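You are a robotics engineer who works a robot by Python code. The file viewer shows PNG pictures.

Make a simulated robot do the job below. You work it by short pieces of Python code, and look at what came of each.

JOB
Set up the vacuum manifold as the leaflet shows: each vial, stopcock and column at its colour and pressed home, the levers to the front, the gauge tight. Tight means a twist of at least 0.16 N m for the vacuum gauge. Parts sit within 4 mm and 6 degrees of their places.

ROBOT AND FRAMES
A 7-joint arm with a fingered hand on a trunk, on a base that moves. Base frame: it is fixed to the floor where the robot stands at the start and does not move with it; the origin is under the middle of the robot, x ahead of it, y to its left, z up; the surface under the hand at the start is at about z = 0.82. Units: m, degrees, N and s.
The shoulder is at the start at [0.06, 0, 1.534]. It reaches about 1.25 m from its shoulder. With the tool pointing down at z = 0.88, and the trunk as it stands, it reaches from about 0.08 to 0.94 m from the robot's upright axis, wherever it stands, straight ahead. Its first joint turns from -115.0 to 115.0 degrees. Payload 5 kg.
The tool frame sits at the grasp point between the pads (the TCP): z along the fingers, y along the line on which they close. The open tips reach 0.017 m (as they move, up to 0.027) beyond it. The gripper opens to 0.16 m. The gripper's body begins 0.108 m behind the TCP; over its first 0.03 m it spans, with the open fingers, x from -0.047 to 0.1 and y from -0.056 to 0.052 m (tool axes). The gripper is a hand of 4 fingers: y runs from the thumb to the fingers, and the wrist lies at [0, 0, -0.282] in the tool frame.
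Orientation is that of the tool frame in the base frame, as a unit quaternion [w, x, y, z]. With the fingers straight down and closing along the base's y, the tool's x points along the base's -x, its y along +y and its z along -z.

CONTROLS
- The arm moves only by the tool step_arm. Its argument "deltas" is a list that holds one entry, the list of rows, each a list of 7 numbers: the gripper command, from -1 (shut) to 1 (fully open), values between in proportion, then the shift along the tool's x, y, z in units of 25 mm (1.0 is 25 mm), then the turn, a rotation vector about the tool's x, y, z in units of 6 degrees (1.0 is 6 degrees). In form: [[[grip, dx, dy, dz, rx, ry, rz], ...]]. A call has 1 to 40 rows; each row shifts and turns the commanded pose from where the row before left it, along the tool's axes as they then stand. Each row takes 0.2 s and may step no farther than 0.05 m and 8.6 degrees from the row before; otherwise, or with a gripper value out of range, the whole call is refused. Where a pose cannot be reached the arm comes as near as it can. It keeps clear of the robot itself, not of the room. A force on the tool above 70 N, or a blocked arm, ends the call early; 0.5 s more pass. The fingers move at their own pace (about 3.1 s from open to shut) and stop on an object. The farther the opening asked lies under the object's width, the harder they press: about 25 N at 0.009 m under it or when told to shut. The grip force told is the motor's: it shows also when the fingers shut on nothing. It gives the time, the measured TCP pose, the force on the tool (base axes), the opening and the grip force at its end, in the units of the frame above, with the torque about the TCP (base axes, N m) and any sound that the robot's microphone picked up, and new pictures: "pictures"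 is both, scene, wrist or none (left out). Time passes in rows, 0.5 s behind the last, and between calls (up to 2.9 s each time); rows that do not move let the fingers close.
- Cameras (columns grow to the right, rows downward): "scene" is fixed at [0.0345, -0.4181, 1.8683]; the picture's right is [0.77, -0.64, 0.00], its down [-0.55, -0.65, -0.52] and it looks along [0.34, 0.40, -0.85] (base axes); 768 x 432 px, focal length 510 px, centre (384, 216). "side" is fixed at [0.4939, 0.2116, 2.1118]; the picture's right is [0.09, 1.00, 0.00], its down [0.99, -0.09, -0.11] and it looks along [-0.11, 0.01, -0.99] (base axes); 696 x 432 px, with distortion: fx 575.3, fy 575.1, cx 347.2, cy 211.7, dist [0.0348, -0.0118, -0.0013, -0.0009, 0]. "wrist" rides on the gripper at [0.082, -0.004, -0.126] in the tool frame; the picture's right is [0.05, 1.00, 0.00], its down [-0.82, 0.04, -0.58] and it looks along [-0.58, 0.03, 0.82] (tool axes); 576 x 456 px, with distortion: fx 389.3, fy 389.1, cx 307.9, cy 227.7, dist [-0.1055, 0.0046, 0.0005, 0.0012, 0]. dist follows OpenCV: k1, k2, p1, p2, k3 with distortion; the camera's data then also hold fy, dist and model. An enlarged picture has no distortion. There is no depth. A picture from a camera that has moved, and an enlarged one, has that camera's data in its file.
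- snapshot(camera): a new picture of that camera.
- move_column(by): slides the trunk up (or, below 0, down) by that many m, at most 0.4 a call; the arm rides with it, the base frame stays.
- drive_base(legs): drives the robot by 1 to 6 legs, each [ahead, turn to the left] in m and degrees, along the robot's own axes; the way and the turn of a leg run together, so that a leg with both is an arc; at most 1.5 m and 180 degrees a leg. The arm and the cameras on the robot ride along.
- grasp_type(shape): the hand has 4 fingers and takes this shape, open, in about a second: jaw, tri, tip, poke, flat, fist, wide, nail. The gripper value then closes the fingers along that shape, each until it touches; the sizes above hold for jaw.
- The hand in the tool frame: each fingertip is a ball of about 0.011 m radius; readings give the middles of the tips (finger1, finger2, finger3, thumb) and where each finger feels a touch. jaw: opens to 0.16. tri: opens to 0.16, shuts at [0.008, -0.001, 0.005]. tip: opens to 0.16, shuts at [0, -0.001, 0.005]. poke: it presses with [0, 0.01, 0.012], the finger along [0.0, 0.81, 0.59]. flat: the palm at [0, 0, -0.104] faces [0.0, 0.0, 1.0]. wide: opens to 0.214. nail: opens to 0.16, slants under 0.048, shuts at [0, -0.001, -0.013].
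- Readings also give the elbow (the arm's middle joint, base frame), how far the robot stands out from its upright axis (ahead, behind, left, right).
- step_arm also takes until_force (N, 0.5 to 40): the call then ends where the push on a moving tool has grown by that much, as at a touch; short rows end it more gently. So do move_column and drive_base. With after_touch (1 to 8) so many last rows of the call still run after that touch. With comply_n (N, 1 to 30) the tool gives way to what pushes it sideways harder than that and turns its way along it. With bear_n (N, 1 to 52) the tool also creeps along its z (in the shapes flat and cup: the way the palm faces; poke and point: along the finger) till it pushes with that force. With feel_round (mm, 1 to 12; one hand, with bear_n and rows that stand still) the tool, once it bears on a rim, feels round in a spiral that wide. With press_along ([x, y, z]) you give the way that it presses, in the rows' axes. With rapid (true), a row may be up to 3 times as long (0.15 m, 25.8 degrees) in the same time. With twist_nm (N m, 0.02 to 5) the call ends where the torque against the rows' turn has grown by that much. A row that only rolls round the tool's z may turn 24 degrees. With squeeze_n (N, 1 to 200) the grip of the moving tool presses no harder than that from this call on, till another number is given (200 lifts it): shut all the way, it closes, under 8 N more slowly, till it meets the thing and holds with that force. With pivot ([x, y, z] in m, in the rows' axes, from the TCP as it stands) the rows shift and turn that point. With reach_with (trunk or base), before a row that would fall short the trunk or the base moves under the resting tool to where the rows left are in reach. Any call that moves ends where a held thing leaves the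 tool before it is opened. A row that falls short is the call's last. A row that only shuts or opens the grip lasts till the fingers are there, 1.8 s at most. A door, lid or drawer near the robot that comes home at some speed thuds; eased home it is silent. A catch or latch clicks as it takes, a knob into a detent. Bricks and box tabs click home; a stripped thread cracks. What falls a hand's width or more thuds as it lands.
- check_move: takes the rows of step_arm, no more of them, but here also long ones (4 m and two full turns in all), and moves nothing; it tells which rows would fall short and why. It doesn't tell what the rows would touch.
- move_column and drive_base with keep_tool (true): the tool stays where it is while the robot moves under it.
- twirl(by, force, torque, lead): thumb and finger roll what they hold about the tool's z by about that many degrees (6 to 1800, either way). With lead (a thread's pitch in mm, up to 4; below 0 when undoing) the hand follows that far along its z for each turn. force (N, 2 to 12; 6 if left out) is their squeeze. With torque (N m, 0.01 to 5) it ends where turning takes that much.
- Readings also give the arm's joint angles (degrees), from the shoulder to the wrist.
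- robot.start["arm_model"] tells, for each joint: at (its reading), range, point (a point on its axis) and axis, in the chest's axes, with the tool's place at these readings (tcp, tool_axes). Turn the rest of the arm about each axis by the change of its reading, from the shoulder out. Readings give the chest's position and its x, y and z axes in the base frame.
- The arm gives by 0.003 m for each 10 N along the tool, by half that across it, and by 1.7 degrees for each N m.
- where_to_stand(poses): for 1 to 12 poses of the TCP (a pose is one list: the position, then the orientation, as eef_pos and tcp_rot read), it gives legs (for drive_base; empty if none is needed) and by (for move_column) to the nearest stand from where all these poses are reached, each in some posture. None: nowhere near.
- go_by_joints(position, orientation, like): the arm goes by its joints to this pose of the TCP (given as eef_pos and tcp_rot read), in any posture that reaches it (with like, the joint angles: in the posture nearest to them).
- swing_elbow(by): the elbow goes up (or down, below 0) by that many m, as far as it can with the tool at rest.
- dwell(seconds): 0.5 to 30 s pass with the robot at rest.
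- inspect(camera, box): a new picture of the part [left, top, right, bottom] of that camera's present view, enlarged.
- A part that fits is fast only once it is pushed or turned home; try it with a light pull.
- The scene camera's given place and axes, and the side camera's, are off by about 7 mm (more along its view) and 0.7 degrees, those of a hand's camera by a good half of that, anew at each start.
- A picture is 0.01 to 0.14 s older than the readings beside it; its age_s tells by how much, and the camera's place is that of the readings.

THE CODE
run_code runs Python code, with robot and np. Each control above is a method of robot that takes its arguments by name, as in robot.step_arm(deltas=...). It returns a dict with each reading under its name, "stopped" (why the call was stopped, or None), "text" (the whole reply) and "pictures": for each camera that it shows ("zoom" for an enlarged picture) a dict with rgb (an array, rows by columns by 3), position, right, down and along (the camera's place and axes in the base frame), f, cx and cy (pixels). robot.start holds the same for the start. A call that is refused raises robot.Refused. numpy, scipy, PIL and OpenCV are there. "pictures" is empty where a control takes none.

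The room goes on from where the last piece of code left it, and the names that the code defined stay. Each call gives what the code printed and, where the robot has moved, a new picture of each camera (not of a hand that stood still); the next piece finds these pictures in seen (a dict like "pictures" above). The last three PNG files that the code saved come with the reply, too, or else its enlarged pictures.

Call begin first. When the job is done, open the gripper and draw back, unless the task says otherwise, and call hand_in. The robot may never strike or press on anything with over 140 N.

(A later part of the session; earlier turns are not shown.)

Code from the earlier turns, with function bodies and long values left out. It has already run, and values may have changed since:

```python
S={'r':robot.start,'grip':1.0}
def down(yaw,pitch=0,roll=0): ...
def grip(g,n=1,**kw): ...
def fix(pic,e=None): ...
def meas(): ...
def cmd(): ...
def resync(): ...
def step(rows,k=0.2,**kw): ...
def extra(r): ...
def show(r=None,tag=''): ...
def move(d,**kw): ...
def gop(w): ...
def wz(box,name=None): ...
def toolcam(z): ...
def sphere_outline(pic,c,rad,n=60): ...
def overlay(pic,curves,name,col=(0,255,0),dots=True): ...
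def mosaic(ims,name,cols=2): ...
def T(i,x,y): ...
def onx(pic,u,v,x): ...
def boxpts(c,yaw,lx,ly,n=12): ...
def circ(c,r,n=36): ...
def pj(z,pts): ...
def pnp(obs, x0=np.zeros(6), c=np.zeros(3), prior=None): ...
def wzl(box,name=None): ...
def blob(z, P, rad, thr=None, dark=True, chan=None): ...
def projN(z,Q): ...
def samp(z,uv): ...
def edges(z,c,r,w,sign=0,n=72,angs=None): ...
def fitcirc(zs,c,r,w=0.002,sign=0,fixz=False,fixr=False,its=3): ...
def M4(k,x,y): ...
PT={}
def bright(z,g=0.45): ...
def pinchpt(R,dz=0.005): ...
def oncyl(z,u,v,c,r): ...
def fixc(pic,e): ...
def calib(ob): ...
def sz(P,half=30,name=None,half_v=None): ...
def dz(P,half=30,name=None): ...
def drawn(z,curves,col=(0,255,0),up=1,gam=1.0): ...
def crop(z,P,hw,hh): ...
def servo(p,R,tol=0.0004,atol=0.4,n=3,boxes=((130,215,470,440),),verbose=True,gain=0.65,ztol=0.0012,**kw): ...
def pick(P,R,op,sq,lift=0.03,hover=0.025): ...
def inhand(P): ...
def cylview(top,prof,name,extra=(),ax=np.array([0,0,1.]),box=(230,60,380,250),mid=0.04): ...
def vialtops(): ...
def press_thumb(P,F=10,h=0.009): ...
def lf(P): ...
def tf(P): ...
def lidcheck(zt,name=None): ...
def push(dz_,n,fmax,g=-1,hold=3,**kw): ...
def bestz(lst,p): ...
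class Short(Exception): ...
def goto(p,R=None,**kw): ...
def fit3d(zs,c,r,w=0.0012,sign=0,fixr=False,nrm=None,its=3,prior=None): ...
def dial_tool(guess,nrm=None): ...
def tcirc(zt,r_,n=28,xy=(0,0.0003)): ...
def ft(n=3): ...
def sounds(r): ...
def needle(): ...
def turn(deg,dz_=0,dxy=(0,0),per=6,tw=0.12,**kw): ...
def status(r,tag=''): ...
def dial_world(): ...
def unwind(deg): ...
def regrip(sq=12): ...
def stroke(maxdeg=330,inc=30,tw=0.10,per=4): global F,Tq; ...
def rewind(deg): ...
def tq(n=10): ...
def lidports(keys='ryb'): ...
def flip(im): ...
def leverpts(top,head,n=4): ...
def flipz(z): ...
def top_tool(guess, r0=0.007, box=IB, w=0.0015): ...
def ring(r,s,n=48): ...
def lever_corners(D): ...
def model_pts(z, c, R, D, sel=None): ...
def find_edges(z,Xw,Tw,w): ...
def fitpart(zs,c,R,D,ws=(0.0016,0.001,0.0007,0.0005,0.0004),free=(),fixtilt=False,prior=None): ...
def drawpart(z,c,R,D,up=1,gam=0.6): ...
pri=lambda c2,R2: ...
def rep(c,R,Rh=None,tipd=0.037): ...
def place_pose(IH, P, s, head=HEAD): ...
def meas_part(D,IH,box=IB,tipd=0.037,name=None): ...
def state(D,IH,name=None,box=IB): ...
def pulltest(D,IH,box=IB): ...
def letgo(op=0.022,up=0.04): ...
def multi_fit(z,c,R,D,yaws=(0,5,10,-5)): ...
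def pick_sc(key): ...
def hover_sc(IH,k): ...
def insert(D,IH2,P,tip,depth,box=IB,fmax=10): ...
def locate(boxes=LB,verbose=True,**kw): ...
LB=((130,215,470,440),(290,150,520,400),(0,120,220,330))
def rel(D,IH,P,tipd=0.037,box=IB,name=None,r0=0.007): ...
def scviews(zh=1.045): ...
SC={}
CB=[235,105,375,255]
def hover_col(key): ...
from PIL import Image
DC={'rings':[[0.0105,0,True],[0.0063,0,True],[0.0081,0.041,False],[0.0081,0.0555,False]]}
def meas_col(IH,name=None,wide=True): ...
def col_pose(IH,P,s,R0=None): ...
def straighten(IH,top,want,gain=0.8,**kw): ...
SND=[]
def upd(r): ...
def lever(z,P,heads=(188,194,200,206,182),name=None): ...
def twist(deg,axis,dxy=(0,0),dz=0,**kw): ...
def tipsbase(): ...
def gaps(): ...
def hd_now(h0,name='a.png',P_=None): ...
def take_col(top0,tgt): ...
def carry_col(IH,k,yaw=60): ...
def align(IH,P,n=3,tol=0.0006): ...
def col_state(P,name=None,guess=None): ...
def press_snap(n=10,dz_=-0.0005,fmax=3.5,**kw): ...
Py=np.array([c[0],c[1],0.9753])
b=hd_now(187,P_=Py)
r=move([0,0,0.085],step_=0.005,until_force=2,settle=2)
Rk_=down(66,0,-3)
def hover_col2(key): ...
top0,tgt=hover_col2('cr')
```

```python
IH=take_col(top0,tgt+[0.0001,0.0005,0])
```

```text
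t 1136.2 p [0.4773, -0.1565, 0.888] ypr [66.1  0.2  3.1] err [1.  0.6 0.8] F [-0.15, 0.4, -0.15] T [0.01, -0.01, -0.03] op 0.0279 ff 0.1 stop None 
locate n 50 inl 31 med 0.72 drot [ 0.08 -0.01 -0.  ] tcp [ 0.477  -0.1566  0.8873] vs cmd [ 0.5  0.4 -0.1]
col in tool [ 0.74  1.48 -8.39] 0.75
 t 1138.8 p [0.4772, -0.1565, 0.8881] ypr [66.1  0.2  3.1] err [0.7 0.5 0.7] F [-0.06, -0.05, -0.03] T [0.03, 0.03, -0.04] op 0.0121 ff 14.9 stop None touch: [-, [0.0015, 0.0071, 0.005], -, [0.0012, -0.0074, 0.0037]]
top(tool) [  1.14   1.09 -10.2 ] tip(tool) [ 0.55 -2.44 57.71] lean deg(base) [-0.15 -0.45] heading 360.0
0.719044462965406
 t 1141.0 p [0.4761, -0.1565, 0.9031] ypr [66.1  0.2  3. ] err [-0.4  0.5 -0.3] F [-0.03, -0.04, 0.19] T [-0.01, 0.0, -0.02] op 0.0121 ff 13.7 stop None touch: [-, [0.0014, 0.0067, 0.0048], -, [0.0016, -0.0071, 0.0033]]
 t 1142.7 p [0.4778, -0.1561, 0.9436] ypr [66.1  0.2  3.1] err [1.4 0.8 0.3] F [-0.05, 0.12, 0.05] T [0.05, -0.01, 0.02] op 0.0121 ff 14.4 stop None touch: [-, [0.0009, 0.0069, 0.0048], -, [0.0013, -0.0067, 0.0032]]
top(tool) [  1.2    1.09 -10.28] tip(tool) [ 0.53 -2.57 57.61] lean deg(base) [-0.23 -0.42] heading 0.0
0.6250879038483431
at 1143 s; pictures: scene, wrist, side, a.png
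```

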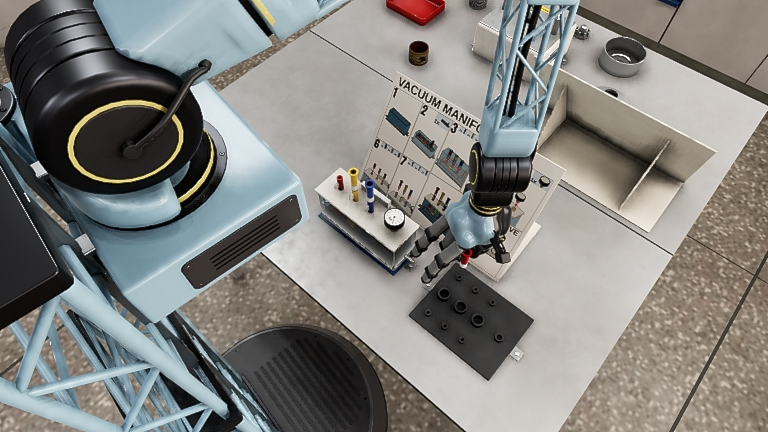

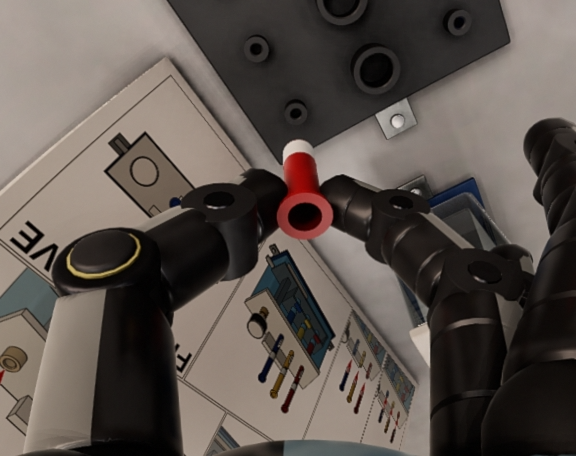

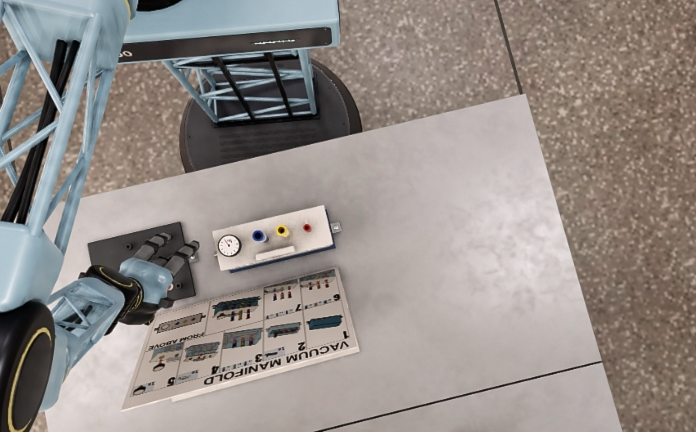

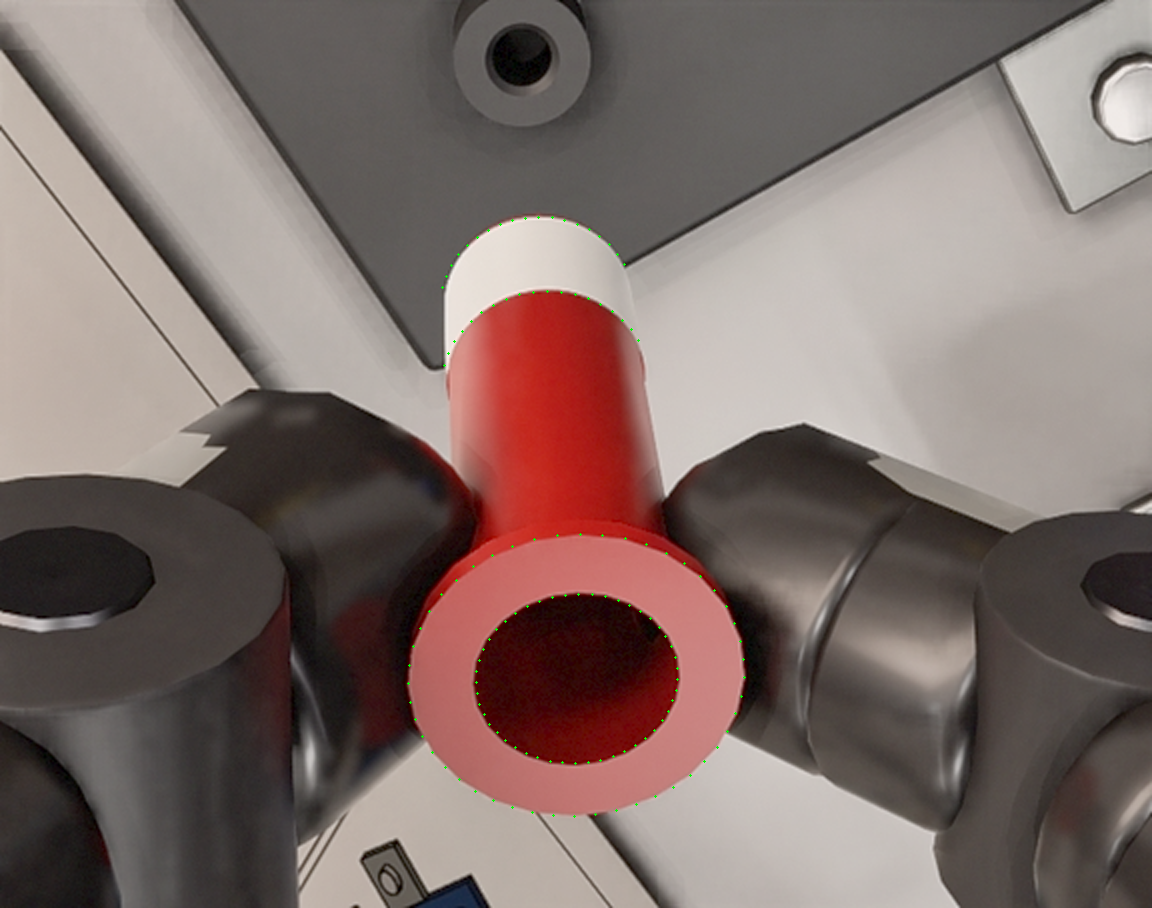

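```python
SC['r']=SC['r']+[0.0005,-0.0004,0]
P,IH,sock,tip=carry_col(IH,'r',yaw=60)
IH,sock,tip=align(IH,P,n=3,tol=0.0008)
sz(P+[0,0,0.02],26,'b.png');
```

```text
[0.3861 0.1439 1.048 ]
 t 1153.2 p [0.3853, 0.1447, 1.0472] ypr [59.9  0.2  2.9] err [-0.8  0.8 -0.8] F [-0.23, 0.35, -0.13] T [0.03, 0.03, 0.01] op 0.0121 ff 14.0 stop None touch: [-, [0.0017, 0.007, 0.0055], -, [0.0009, -0.0075, 0.0041]]
locate n 41 inl 33 med 0.39 drot [-0.02 -0.01  0.03] tcp [0.3863 0.1438 1.0487] vs cmd [ 0.4 -0.2  0.9]
top(tool) [  1.04   1.08 -10.08] tip(tool) [ 0.49 -2.52 57.82] lean deg(base) [0.01 0.02] heading 354.0
locate n 42 inl 33 med 0.39 drot [-0.02 -0.01  0.05] tcp [0.3863 0.1439 1.0488] vs cmd [ 0.4 -0.2  1. ]
socket [385.41 143.19 975.32] 0.044 51 tip-socket [ 0.23  0.12 15.62] lean [-0.3 -0. ] heading 353.9 0.75
 t 1155.2 p [0.3853, 0.1445, 1.037] ypr [59.9  0.6  3.3] err [-0.4  0.5  0.8] F [0.26, 0.0, -0.19] T [0.01, 0.06, -0.01] op 0.0121 ff 14.0 stop None touch: [-, [0.0007, 0.0065, 0.0049], -, [0.0001, -0.007, 0.0039]]
locate n 38 inl 31 med 0.42 drot [-0.03 -0.03  0.01] tcp [0.3859 0.1437 1.0378] vs cmd [ 0.2 -0.4  1.4]
socket [385.45 143.19 975.32] 0.019 48 tip-socket [-0.68 -0.13  4.58] lean [0.2 0.1] heading 353.8 0.79
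locate n 35 inl 28 med 0.4 drot [-0.02 -0.03 -0.02] tcp [0.3859 0.1438 1.0376] vs cmd [ 0.3 -0.4  1.3]
socket [385.49 143.16 975.32] 0.02 49 tip-socket [-0.74 -0.06  4.45] lean [0.2 0.1] heading 353.9 0.81
at 1155 s; pictures: scene, wrist, side, a.png, b.png
```

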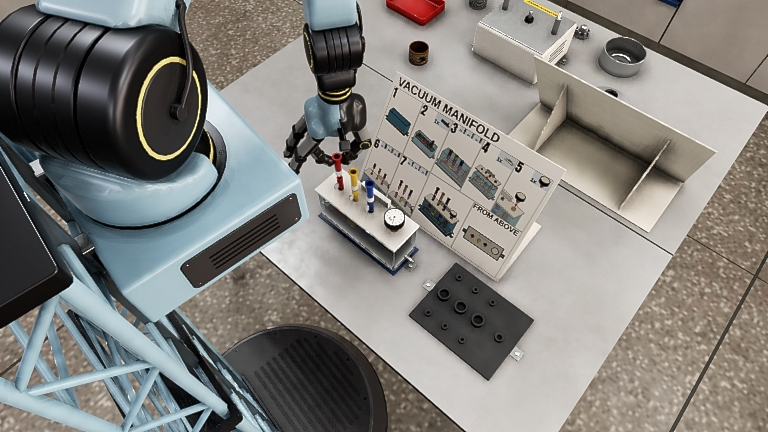

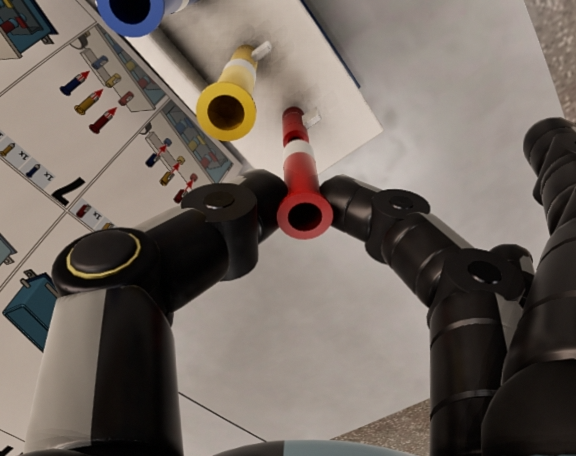

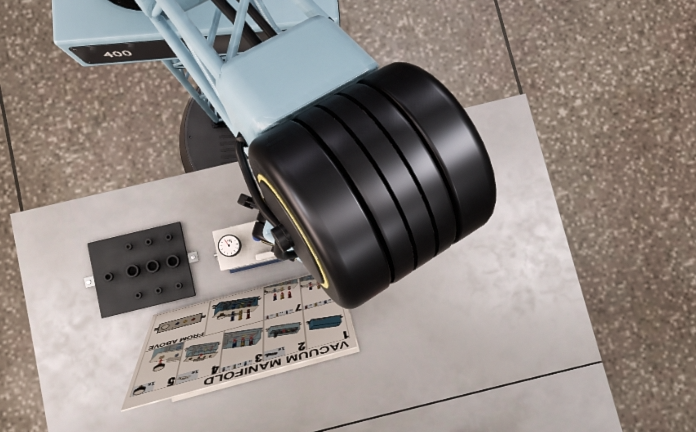

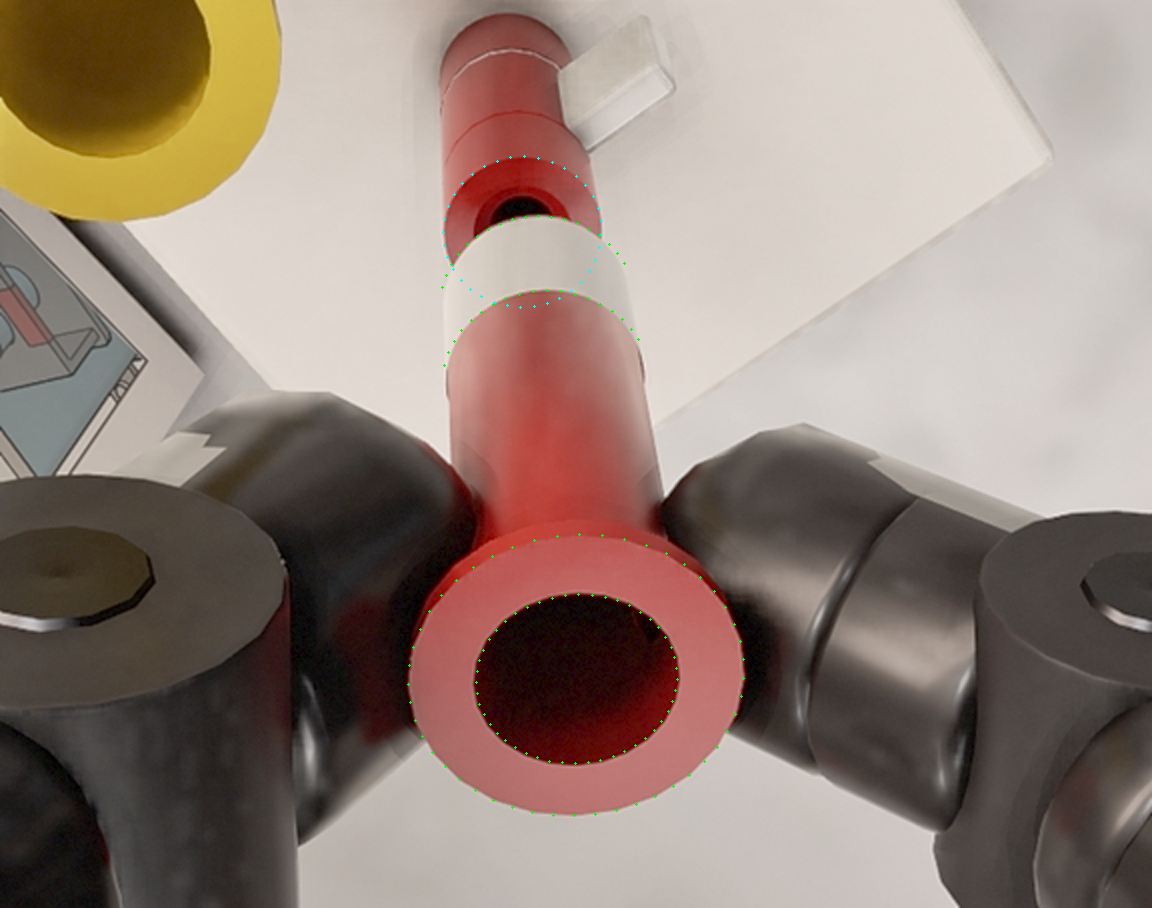

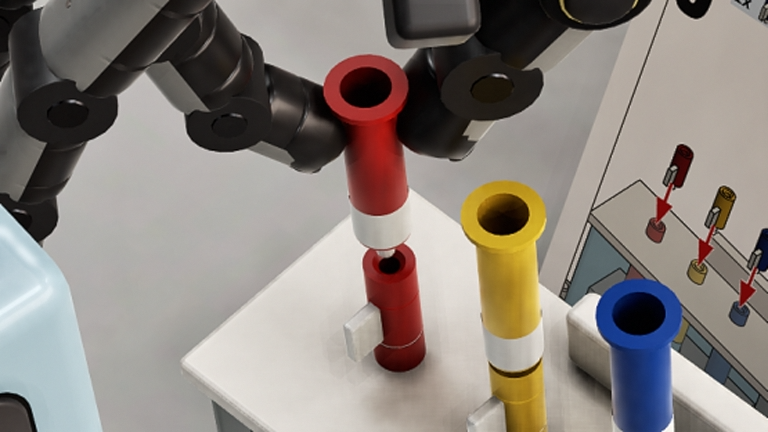

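```python
d=sock-tip
r=move([0.7*d[0],0.7*d[1],d[2]-0.0058],step_=0.0007,until_force=2,settle=3,squeeze_n=10)
IH,top=state(DC,IH,box=CB)
if top[2]<1.0395 and not r['stopped']:
    r=grip(-1,3,squeeze_n=2); show(r)
    r=grip(gop(0.023),3); show(r)
    c,R=col_state(P)
    Rl_=down(62,0,-3); tg=np.array([c[0],c[1],0.9860])-Rl_@np.array([0,-0.0004,0.005])
    r=goto(tg,Rl_,step_=0.003,until_force=1.5,settle=3)
    c,R=col_state(P,'a.png')
zs=sz(P+[0,0,0.02],30,'b.png')
```

```text
t 1159.0 p [0.3865, 0.1434, 1.0267] ypr [59.9  0.6  3.3] err [ 0.3 -0.7  0.6] F [-0.34, 0.03, -0.19] T [0.03, -0.02, 0.03] op 0.0108 ff 10.3 stop None touch: [-, [0.0009, 0.007, 0.0062], -, [0.0011, -0.0074, 0.0043]]
top [ 385.17  141.72 1036.46] in hand [ 1.3  1.3 -9.6] lean [-0.4 -0.9] heading 353.9 fit 0.74
 t 1160.1 p [0.3865, 0.1433, 1.0268] ypr [59.9  0.6  3.3] err [ 0.3 -0.7  0.6] F [-0.19, 0.26, -0.25] T [0.03, -0.01, 0.01] op 0.0107 ff 2.5 stop None touch: [-, [0.002, 0.0072, 0.0063], -, [0.0012, -0.0073, 0.0049]]
 t 1161.6 p [0.3866, 0.1435, 1.0266] ypr [59.9  0.6  3.3] err [ 0.4 -0.5  0.4] F [0.05, 0.0, 0.02] T [0.0, -0.04, 0.02] op 0.0217 ff 0.1 stop None 
top [ 385.67  142.78 1034.07] lean [ 0.02 -0.14] fit 0.71 pinch pt [385.65 142.9  989.07] in tool [-0.28 -1.19 37.84]
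 t 1164.8 p [0.3864, 0.1413, 0.9913] ypr [62.   0.2  3.2] err [ 0.8 -1.5  0.3] F [0.21, -0.11, -0.07] T [-0.04, -0.01, 0.02] op 0.0217 ff 0.0 stop None 
top [ 385.73  143.42 1034.33] lean [0.01 0.05] fit 0.82 pinch pt [385.72 143.38 989.33] in tool [-1.15  1.12  2.37]
at 1165 s; pictures: scene, wrist, side, a.png, b.png
```

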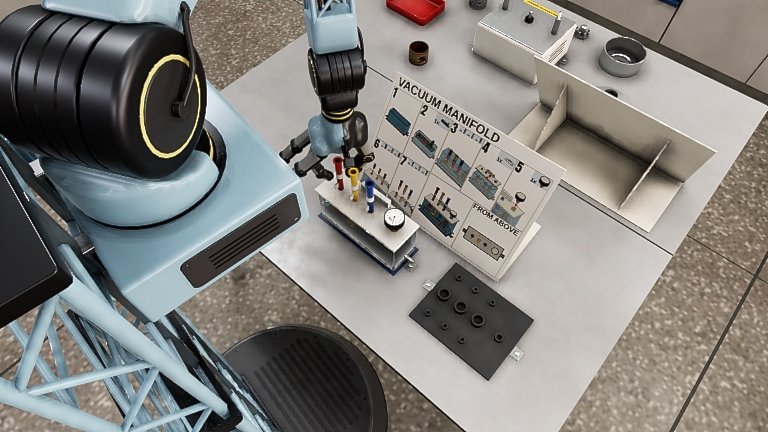

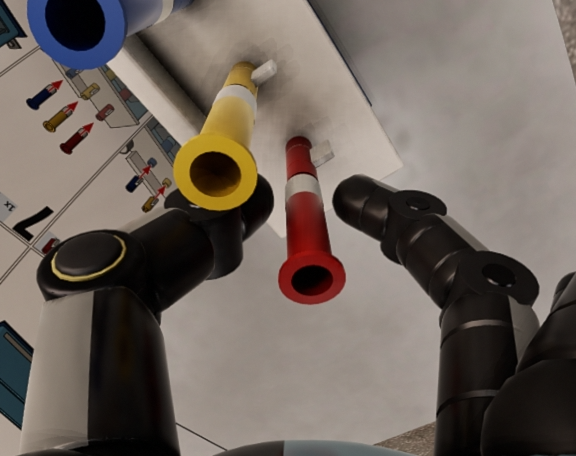

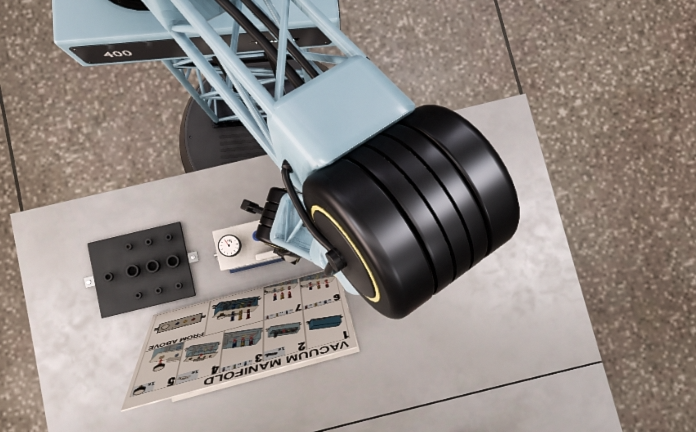

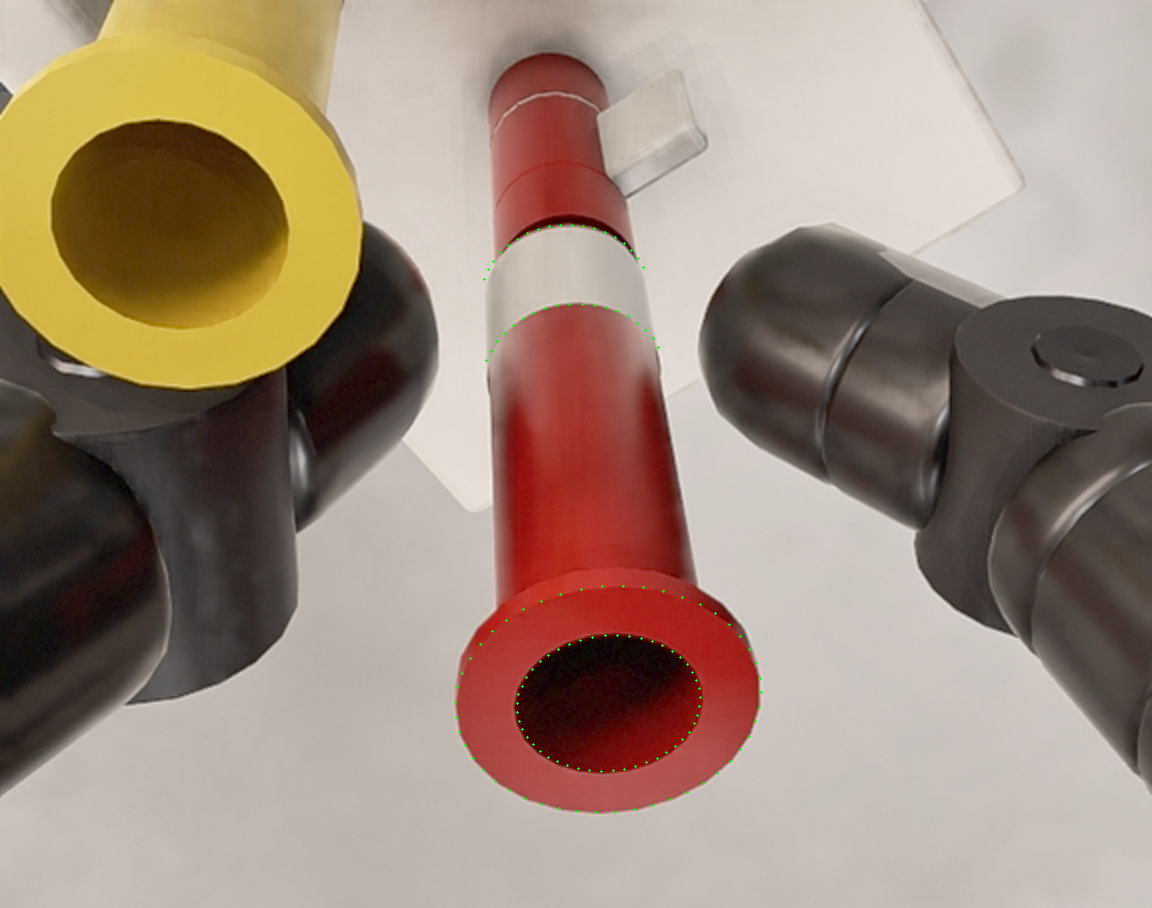

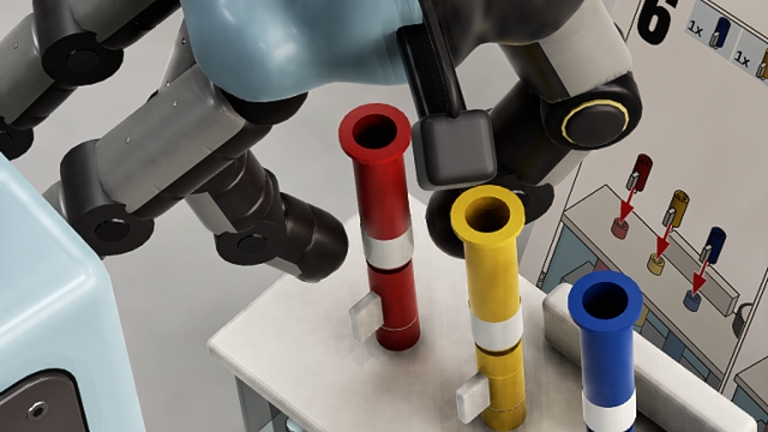

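```python
move(S['cR']@np.array([-0.0009,0.0010,0])*[1,1,0],settle=3)
c,R=col_state(P)
c_free=S['vR'].T@(c-R[:,2]*0.048-S['vp']); print('free',c_free*1000)
r=grip(-1,12,squeeze_n=2); show(r)
c,R=col_state(P,'a.png'); print('held',S['vR'].T@(c-R[:,2]*0.048-S['vp'])*1000)
```

```text
t 1165.7 p [0.386, 0.1435, 0.9915] ypr [62.   0.2  3.2] err [ 0.7 -0.3  0.4] F [-0.18, -0.18, -0.16] T [-0.01, -0.03, -0.04] op 0.0217 ff 0.0 stop None 
top [ 385.41  143.76 1034.03] lean [0.1  0.07] fit 0.79 pinch pt [385.33 143.7  989.03] in tool [-0.65  0.54  3.51]
free [-0.6587  0.3785  6.5078]
 t 1168.9 p [0.386, 0.1437, 0.9911] ypr [62.   0.2  3.2] err [ 0.6 -0.  -0.1] F [-0.12, 0.0, 0.22] T [0.02, -0.03, 0.01] op 0.0097 ff 2.1 stop None touch: [-, [-0.0004, 0.0057, 0.0062], -, [0.0012, -0.0081, 0.0051]]
top [ 385.91  144.17 1033.88] lean [0.3  0.42] fit 0.86 pinch pt [385.67 143.84 988.89] in tool [-0.75  0.2   3.44]
held [-0.7372  0.0394  6.4308]
at 1169 s; pictures: scene, wrist, side, a.png
```

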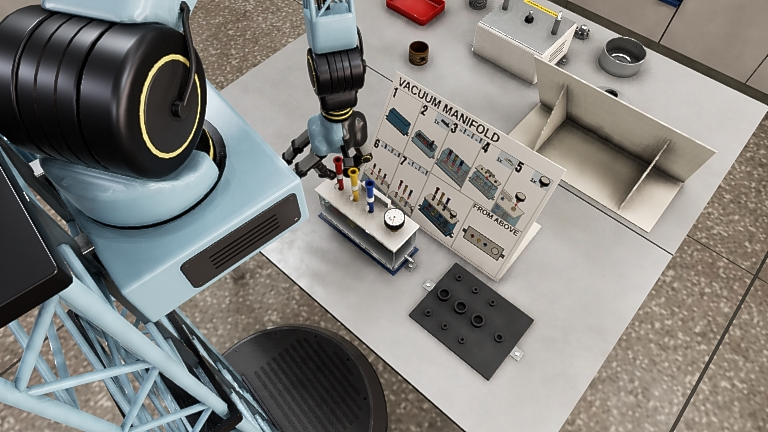

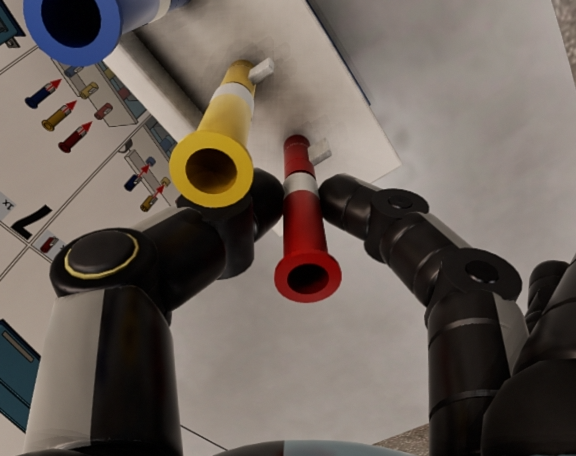

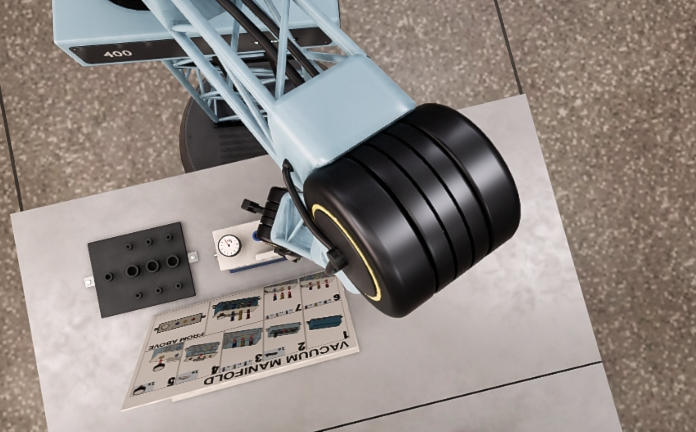

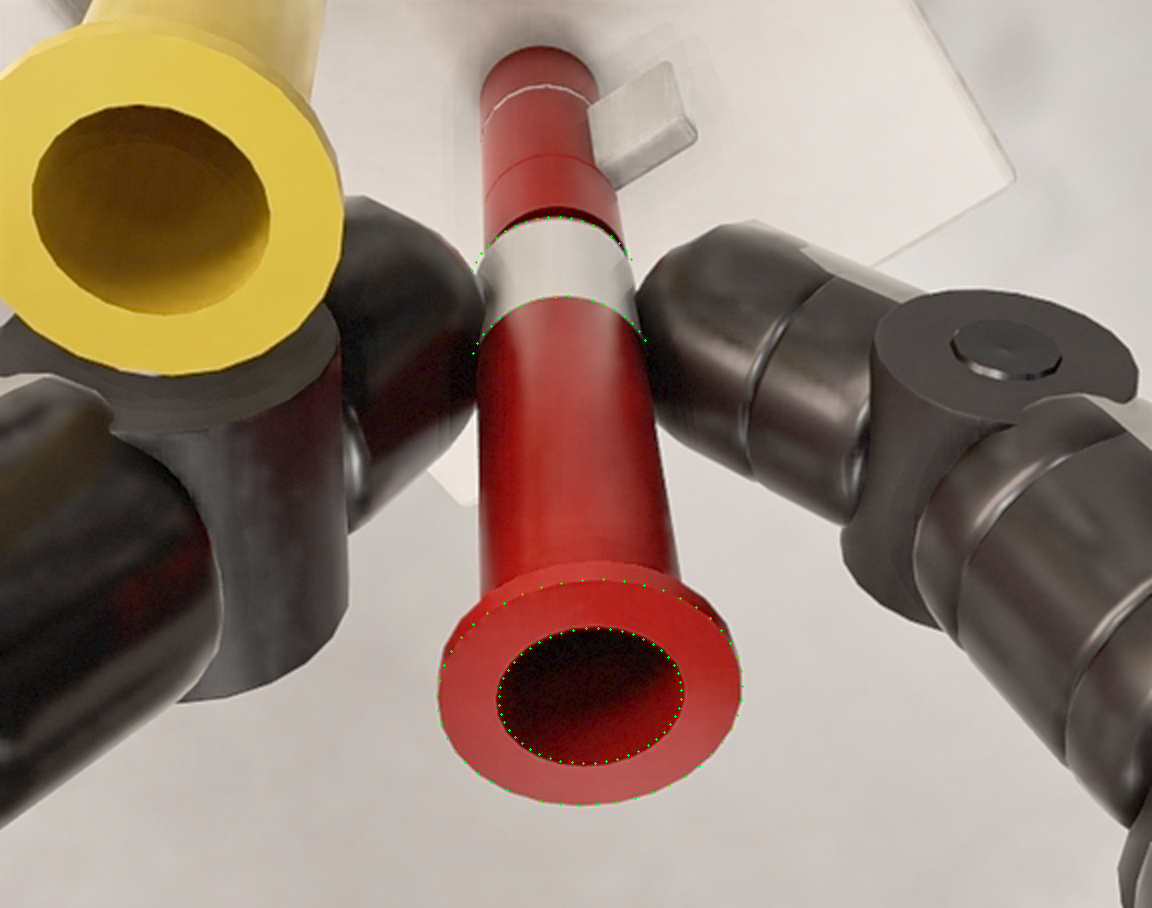

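```python
print(press_snap(n=12,dz_=-0.0004))
c,R=col_state(P,'a.png')
```

```text
cmd z 0.9908 z 0.9911 F [0.03, 0.05, 0.53] T [-0.01, 0.01, 0.02]  
   >>> 1170.7 heard: snap
  cmd z 0.9904 z 0.9917 F [-0.93, -0.34, 2.71] T [-0.02, 0.03, 0.02]  heard: snap
[(1170.7, 'heard: snap')]
top [ 386.29  143.36 1034.18] lean [0.17 0.16] fit 0.84 pinch pt [386.15 143.24 989.18] in tool [-0.53 -0.49  2.58]
at 1171 s; pictures: scene, wrist, side, a.png
```

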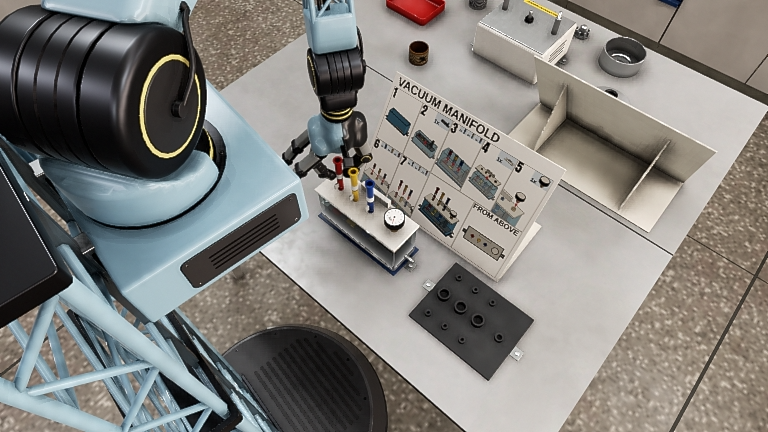

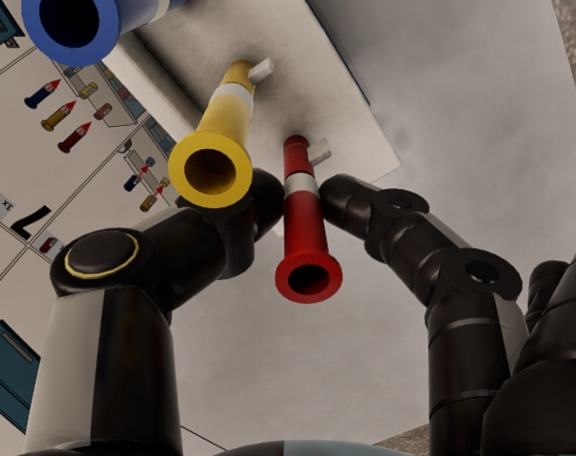

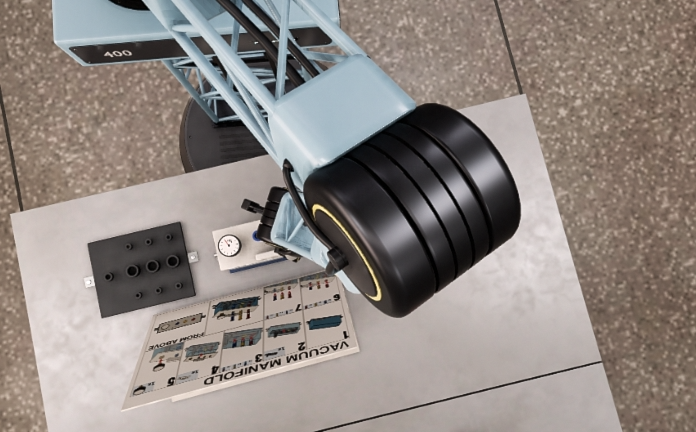

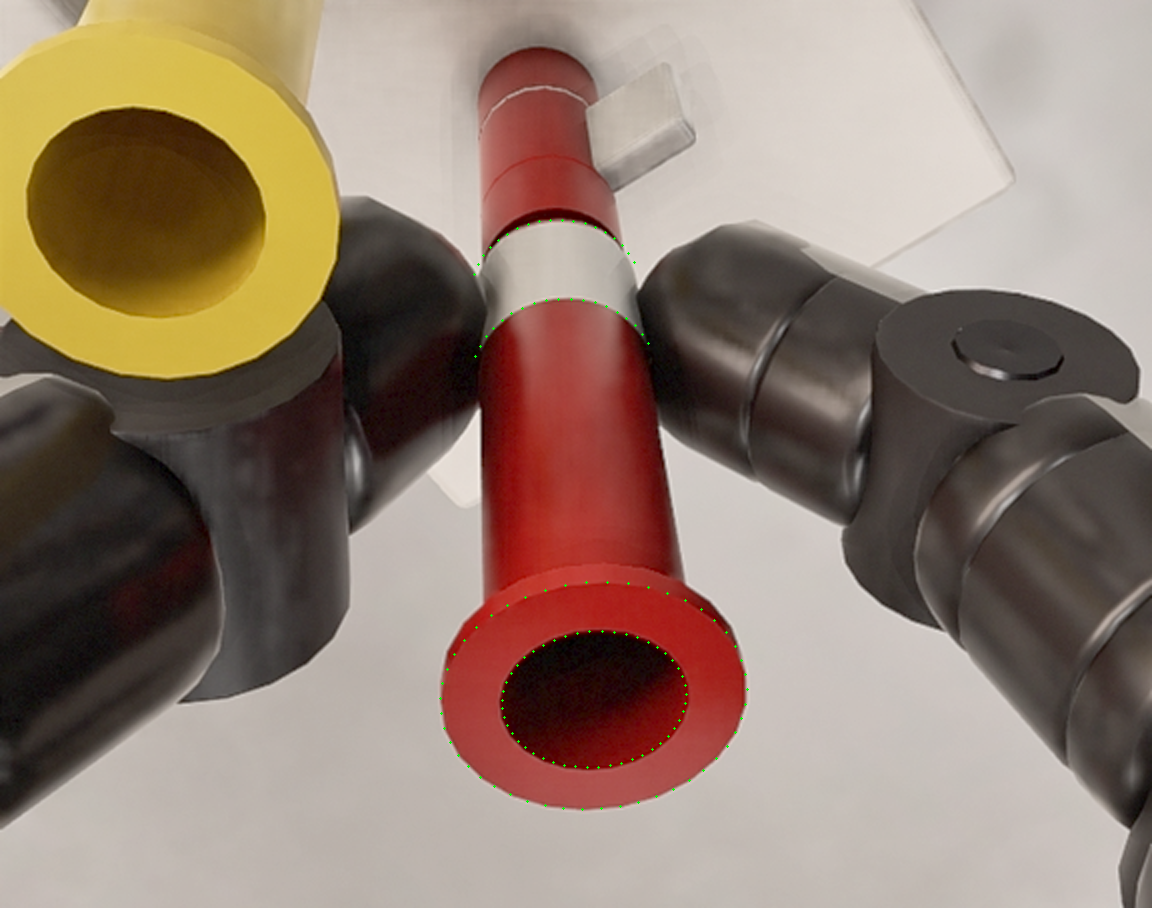

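```python
def light_pull(n=10,f=0.85):
    n0=len(SND)
    for i in range(n):
        r=push(0.0004,1,99)
        if len(SND)>n0 or r['mean force'][2]<-f or r['stopped']: break
    r=upd(robot.dwell(seconds=0.6)); show(r)
    return r
r=light_pull()
c,R=col_state(P,'a.png')
r=grip(gop(0.024),3); show(r)
```

```text
cmd z 0.9908 z 0.9919 F [-0.74, -0.38, 1.34] T [-0.01, 0.05, -0.01]  
  cmd z 0.9912 z 0.9919 F [-0.87, -0.37, 1.31] T [0.03, 0.03, 0.0]  
  cmd z 0.9916 z 0.9919 F [-0.43, -0.61, 1.48] T [0.03, 0.01, 0.0]  
  cmd z 0.992 z 0.9925 F [0.02, 1.06, -0.14] T [0.05, -0.01, -0.03]  
  cmd z 0.9924 z 0.9929 F [0.31, 0.45, -0.51] T [0.0, 0.02, -0.01]  
  cmd z 0.9928 z 0.9929 F [0.08, 0.24, -1.36] T [-0.02, 0.0, -0.03]  
 t 1176.7 p [0.3848, 0.1436, 0.9929] ypr [62.   0.2  3.2] err [-0.6 -0.1  0.1] F [-0.03, 0.22, -1.28] T [-0.02, -0.01, 0.0] op 0.0096 ff 1.5 stop None touch: [-, [0.0, 0.0061, 0.0066], -, [0.0013, -0.0078, 0.005]]
top [ 387.31  144.15 1034.66] lean [ 0.11 -0.02] fit 0.75 pinch pt [387.22 144.16 989.66] in tool [-1.66 -0.27  3.2 ]
 t 1178.6 p [0.3859, 0.1431, 0.9938] ypr [62.   0.2  3.2] err [ 0.5 -0.6  1. ] F [-0.2, -0.01, -0.33] T [0.01, 0.02, 0.01] op 0.0235 ff 0.0 stop None
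at 1179 s; pictures: scene, wrist, side, a.png
```

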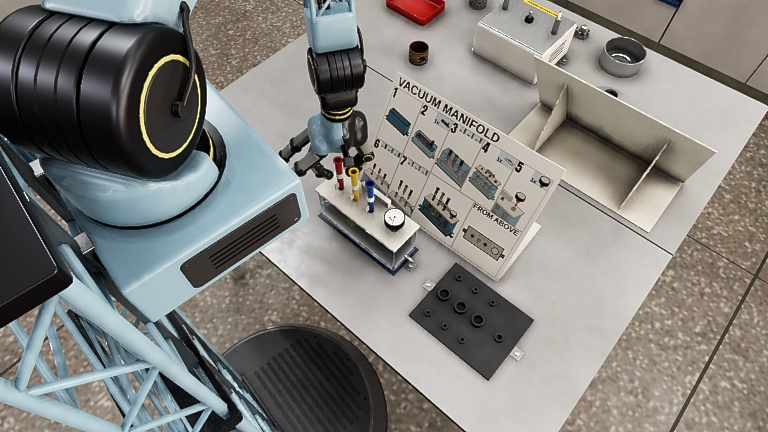

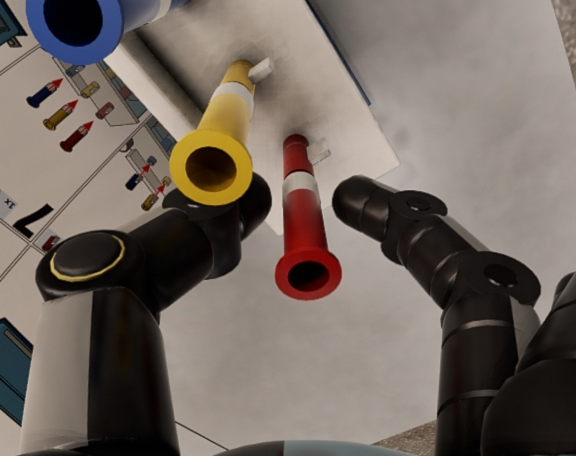

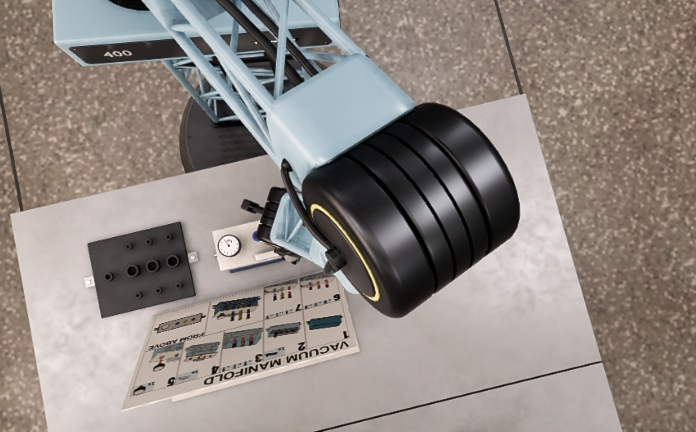

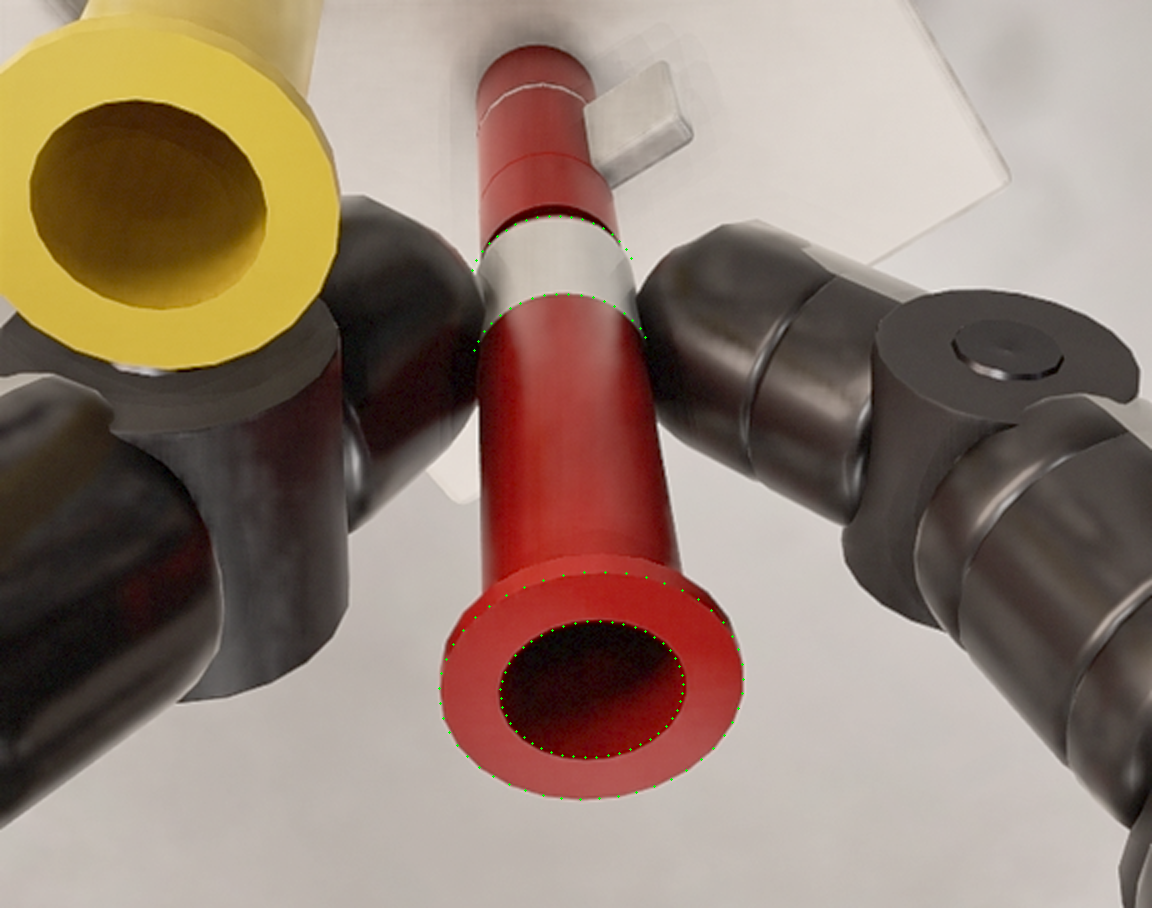

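```python
def goto_band(k,yaw=62):
    grip(gop(0.033),2)
    r=move([0,0,1.066-S['cp'][2]],step_=0.005,until_force=1.5,quiet=True)
    if r['stopped']: raise Short('touch up')
    Rl_=down(yaw,0,-3); P=SC[k]+[0.0008,-0.0004,0]
    tg=np.array([P[0],P[1],0.9865])-Rl_@np.array([0,0,0.005])
    goto([tg[0],tg[1],1.066],Rl_,step_=0.01,quiet=True,settle=2)
    r=goto(tg+[0,0,0.02],Rl_,step_=0.004,until_force=1.5,quiet=True)
    if r['stopped']: raise Short('touch down')
    r=goto(tg,Rl_,g=gop(0.023),step_=0.003,until_force=1.5,settle=3)
    if r['stopped']: raise Short('touch down')
    for i in range(3):
        c,R=col_state(P,'a.png'); q=S['vR'].T@(c-R[:,2]*0.048-S['vp']); e=np.array([q[0]+0.0002,q[1],0])
        if np.linalg.norm(e)<0.0006 or i==2: break
        move(S['cR']@e*[0.8,0.8,0],settle=3,quiet=True)
    return P
P=goto_band('y')
```

```text
t 1189.8 p [0.3915, 0.0975, 0.9928] ypr [61.9 -0.   3.2] err [-0.6 -1.2  1.3] F [0.25, -0.13, -0.25] T [-0.04, -0.02, 0.0] op 0.0245 ff 0.0 stop None 
top [ 391.03   99.62 1035.12] lean [0.04 0.22] fit 0.69 pinch pt [390.99  99.45 990.12] in tool [-0.67  0.92  1.9 ]
top [ 392.65   98.39 1034.75] lean [-0.02  0.16] fit 0.75 pinch pt [392.66  98.26 989.75] in tool [-0.47 -1.92  2.21]
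top [ 393.35   99.25 1034.94] lean [-0.04  0.15] fit 0.68 pinch pt [393.39  99.13 989.94] in tool [-1.5  -0.06  1.89]
at 1192 s; pictures: scene, wrist, side, a.png
```

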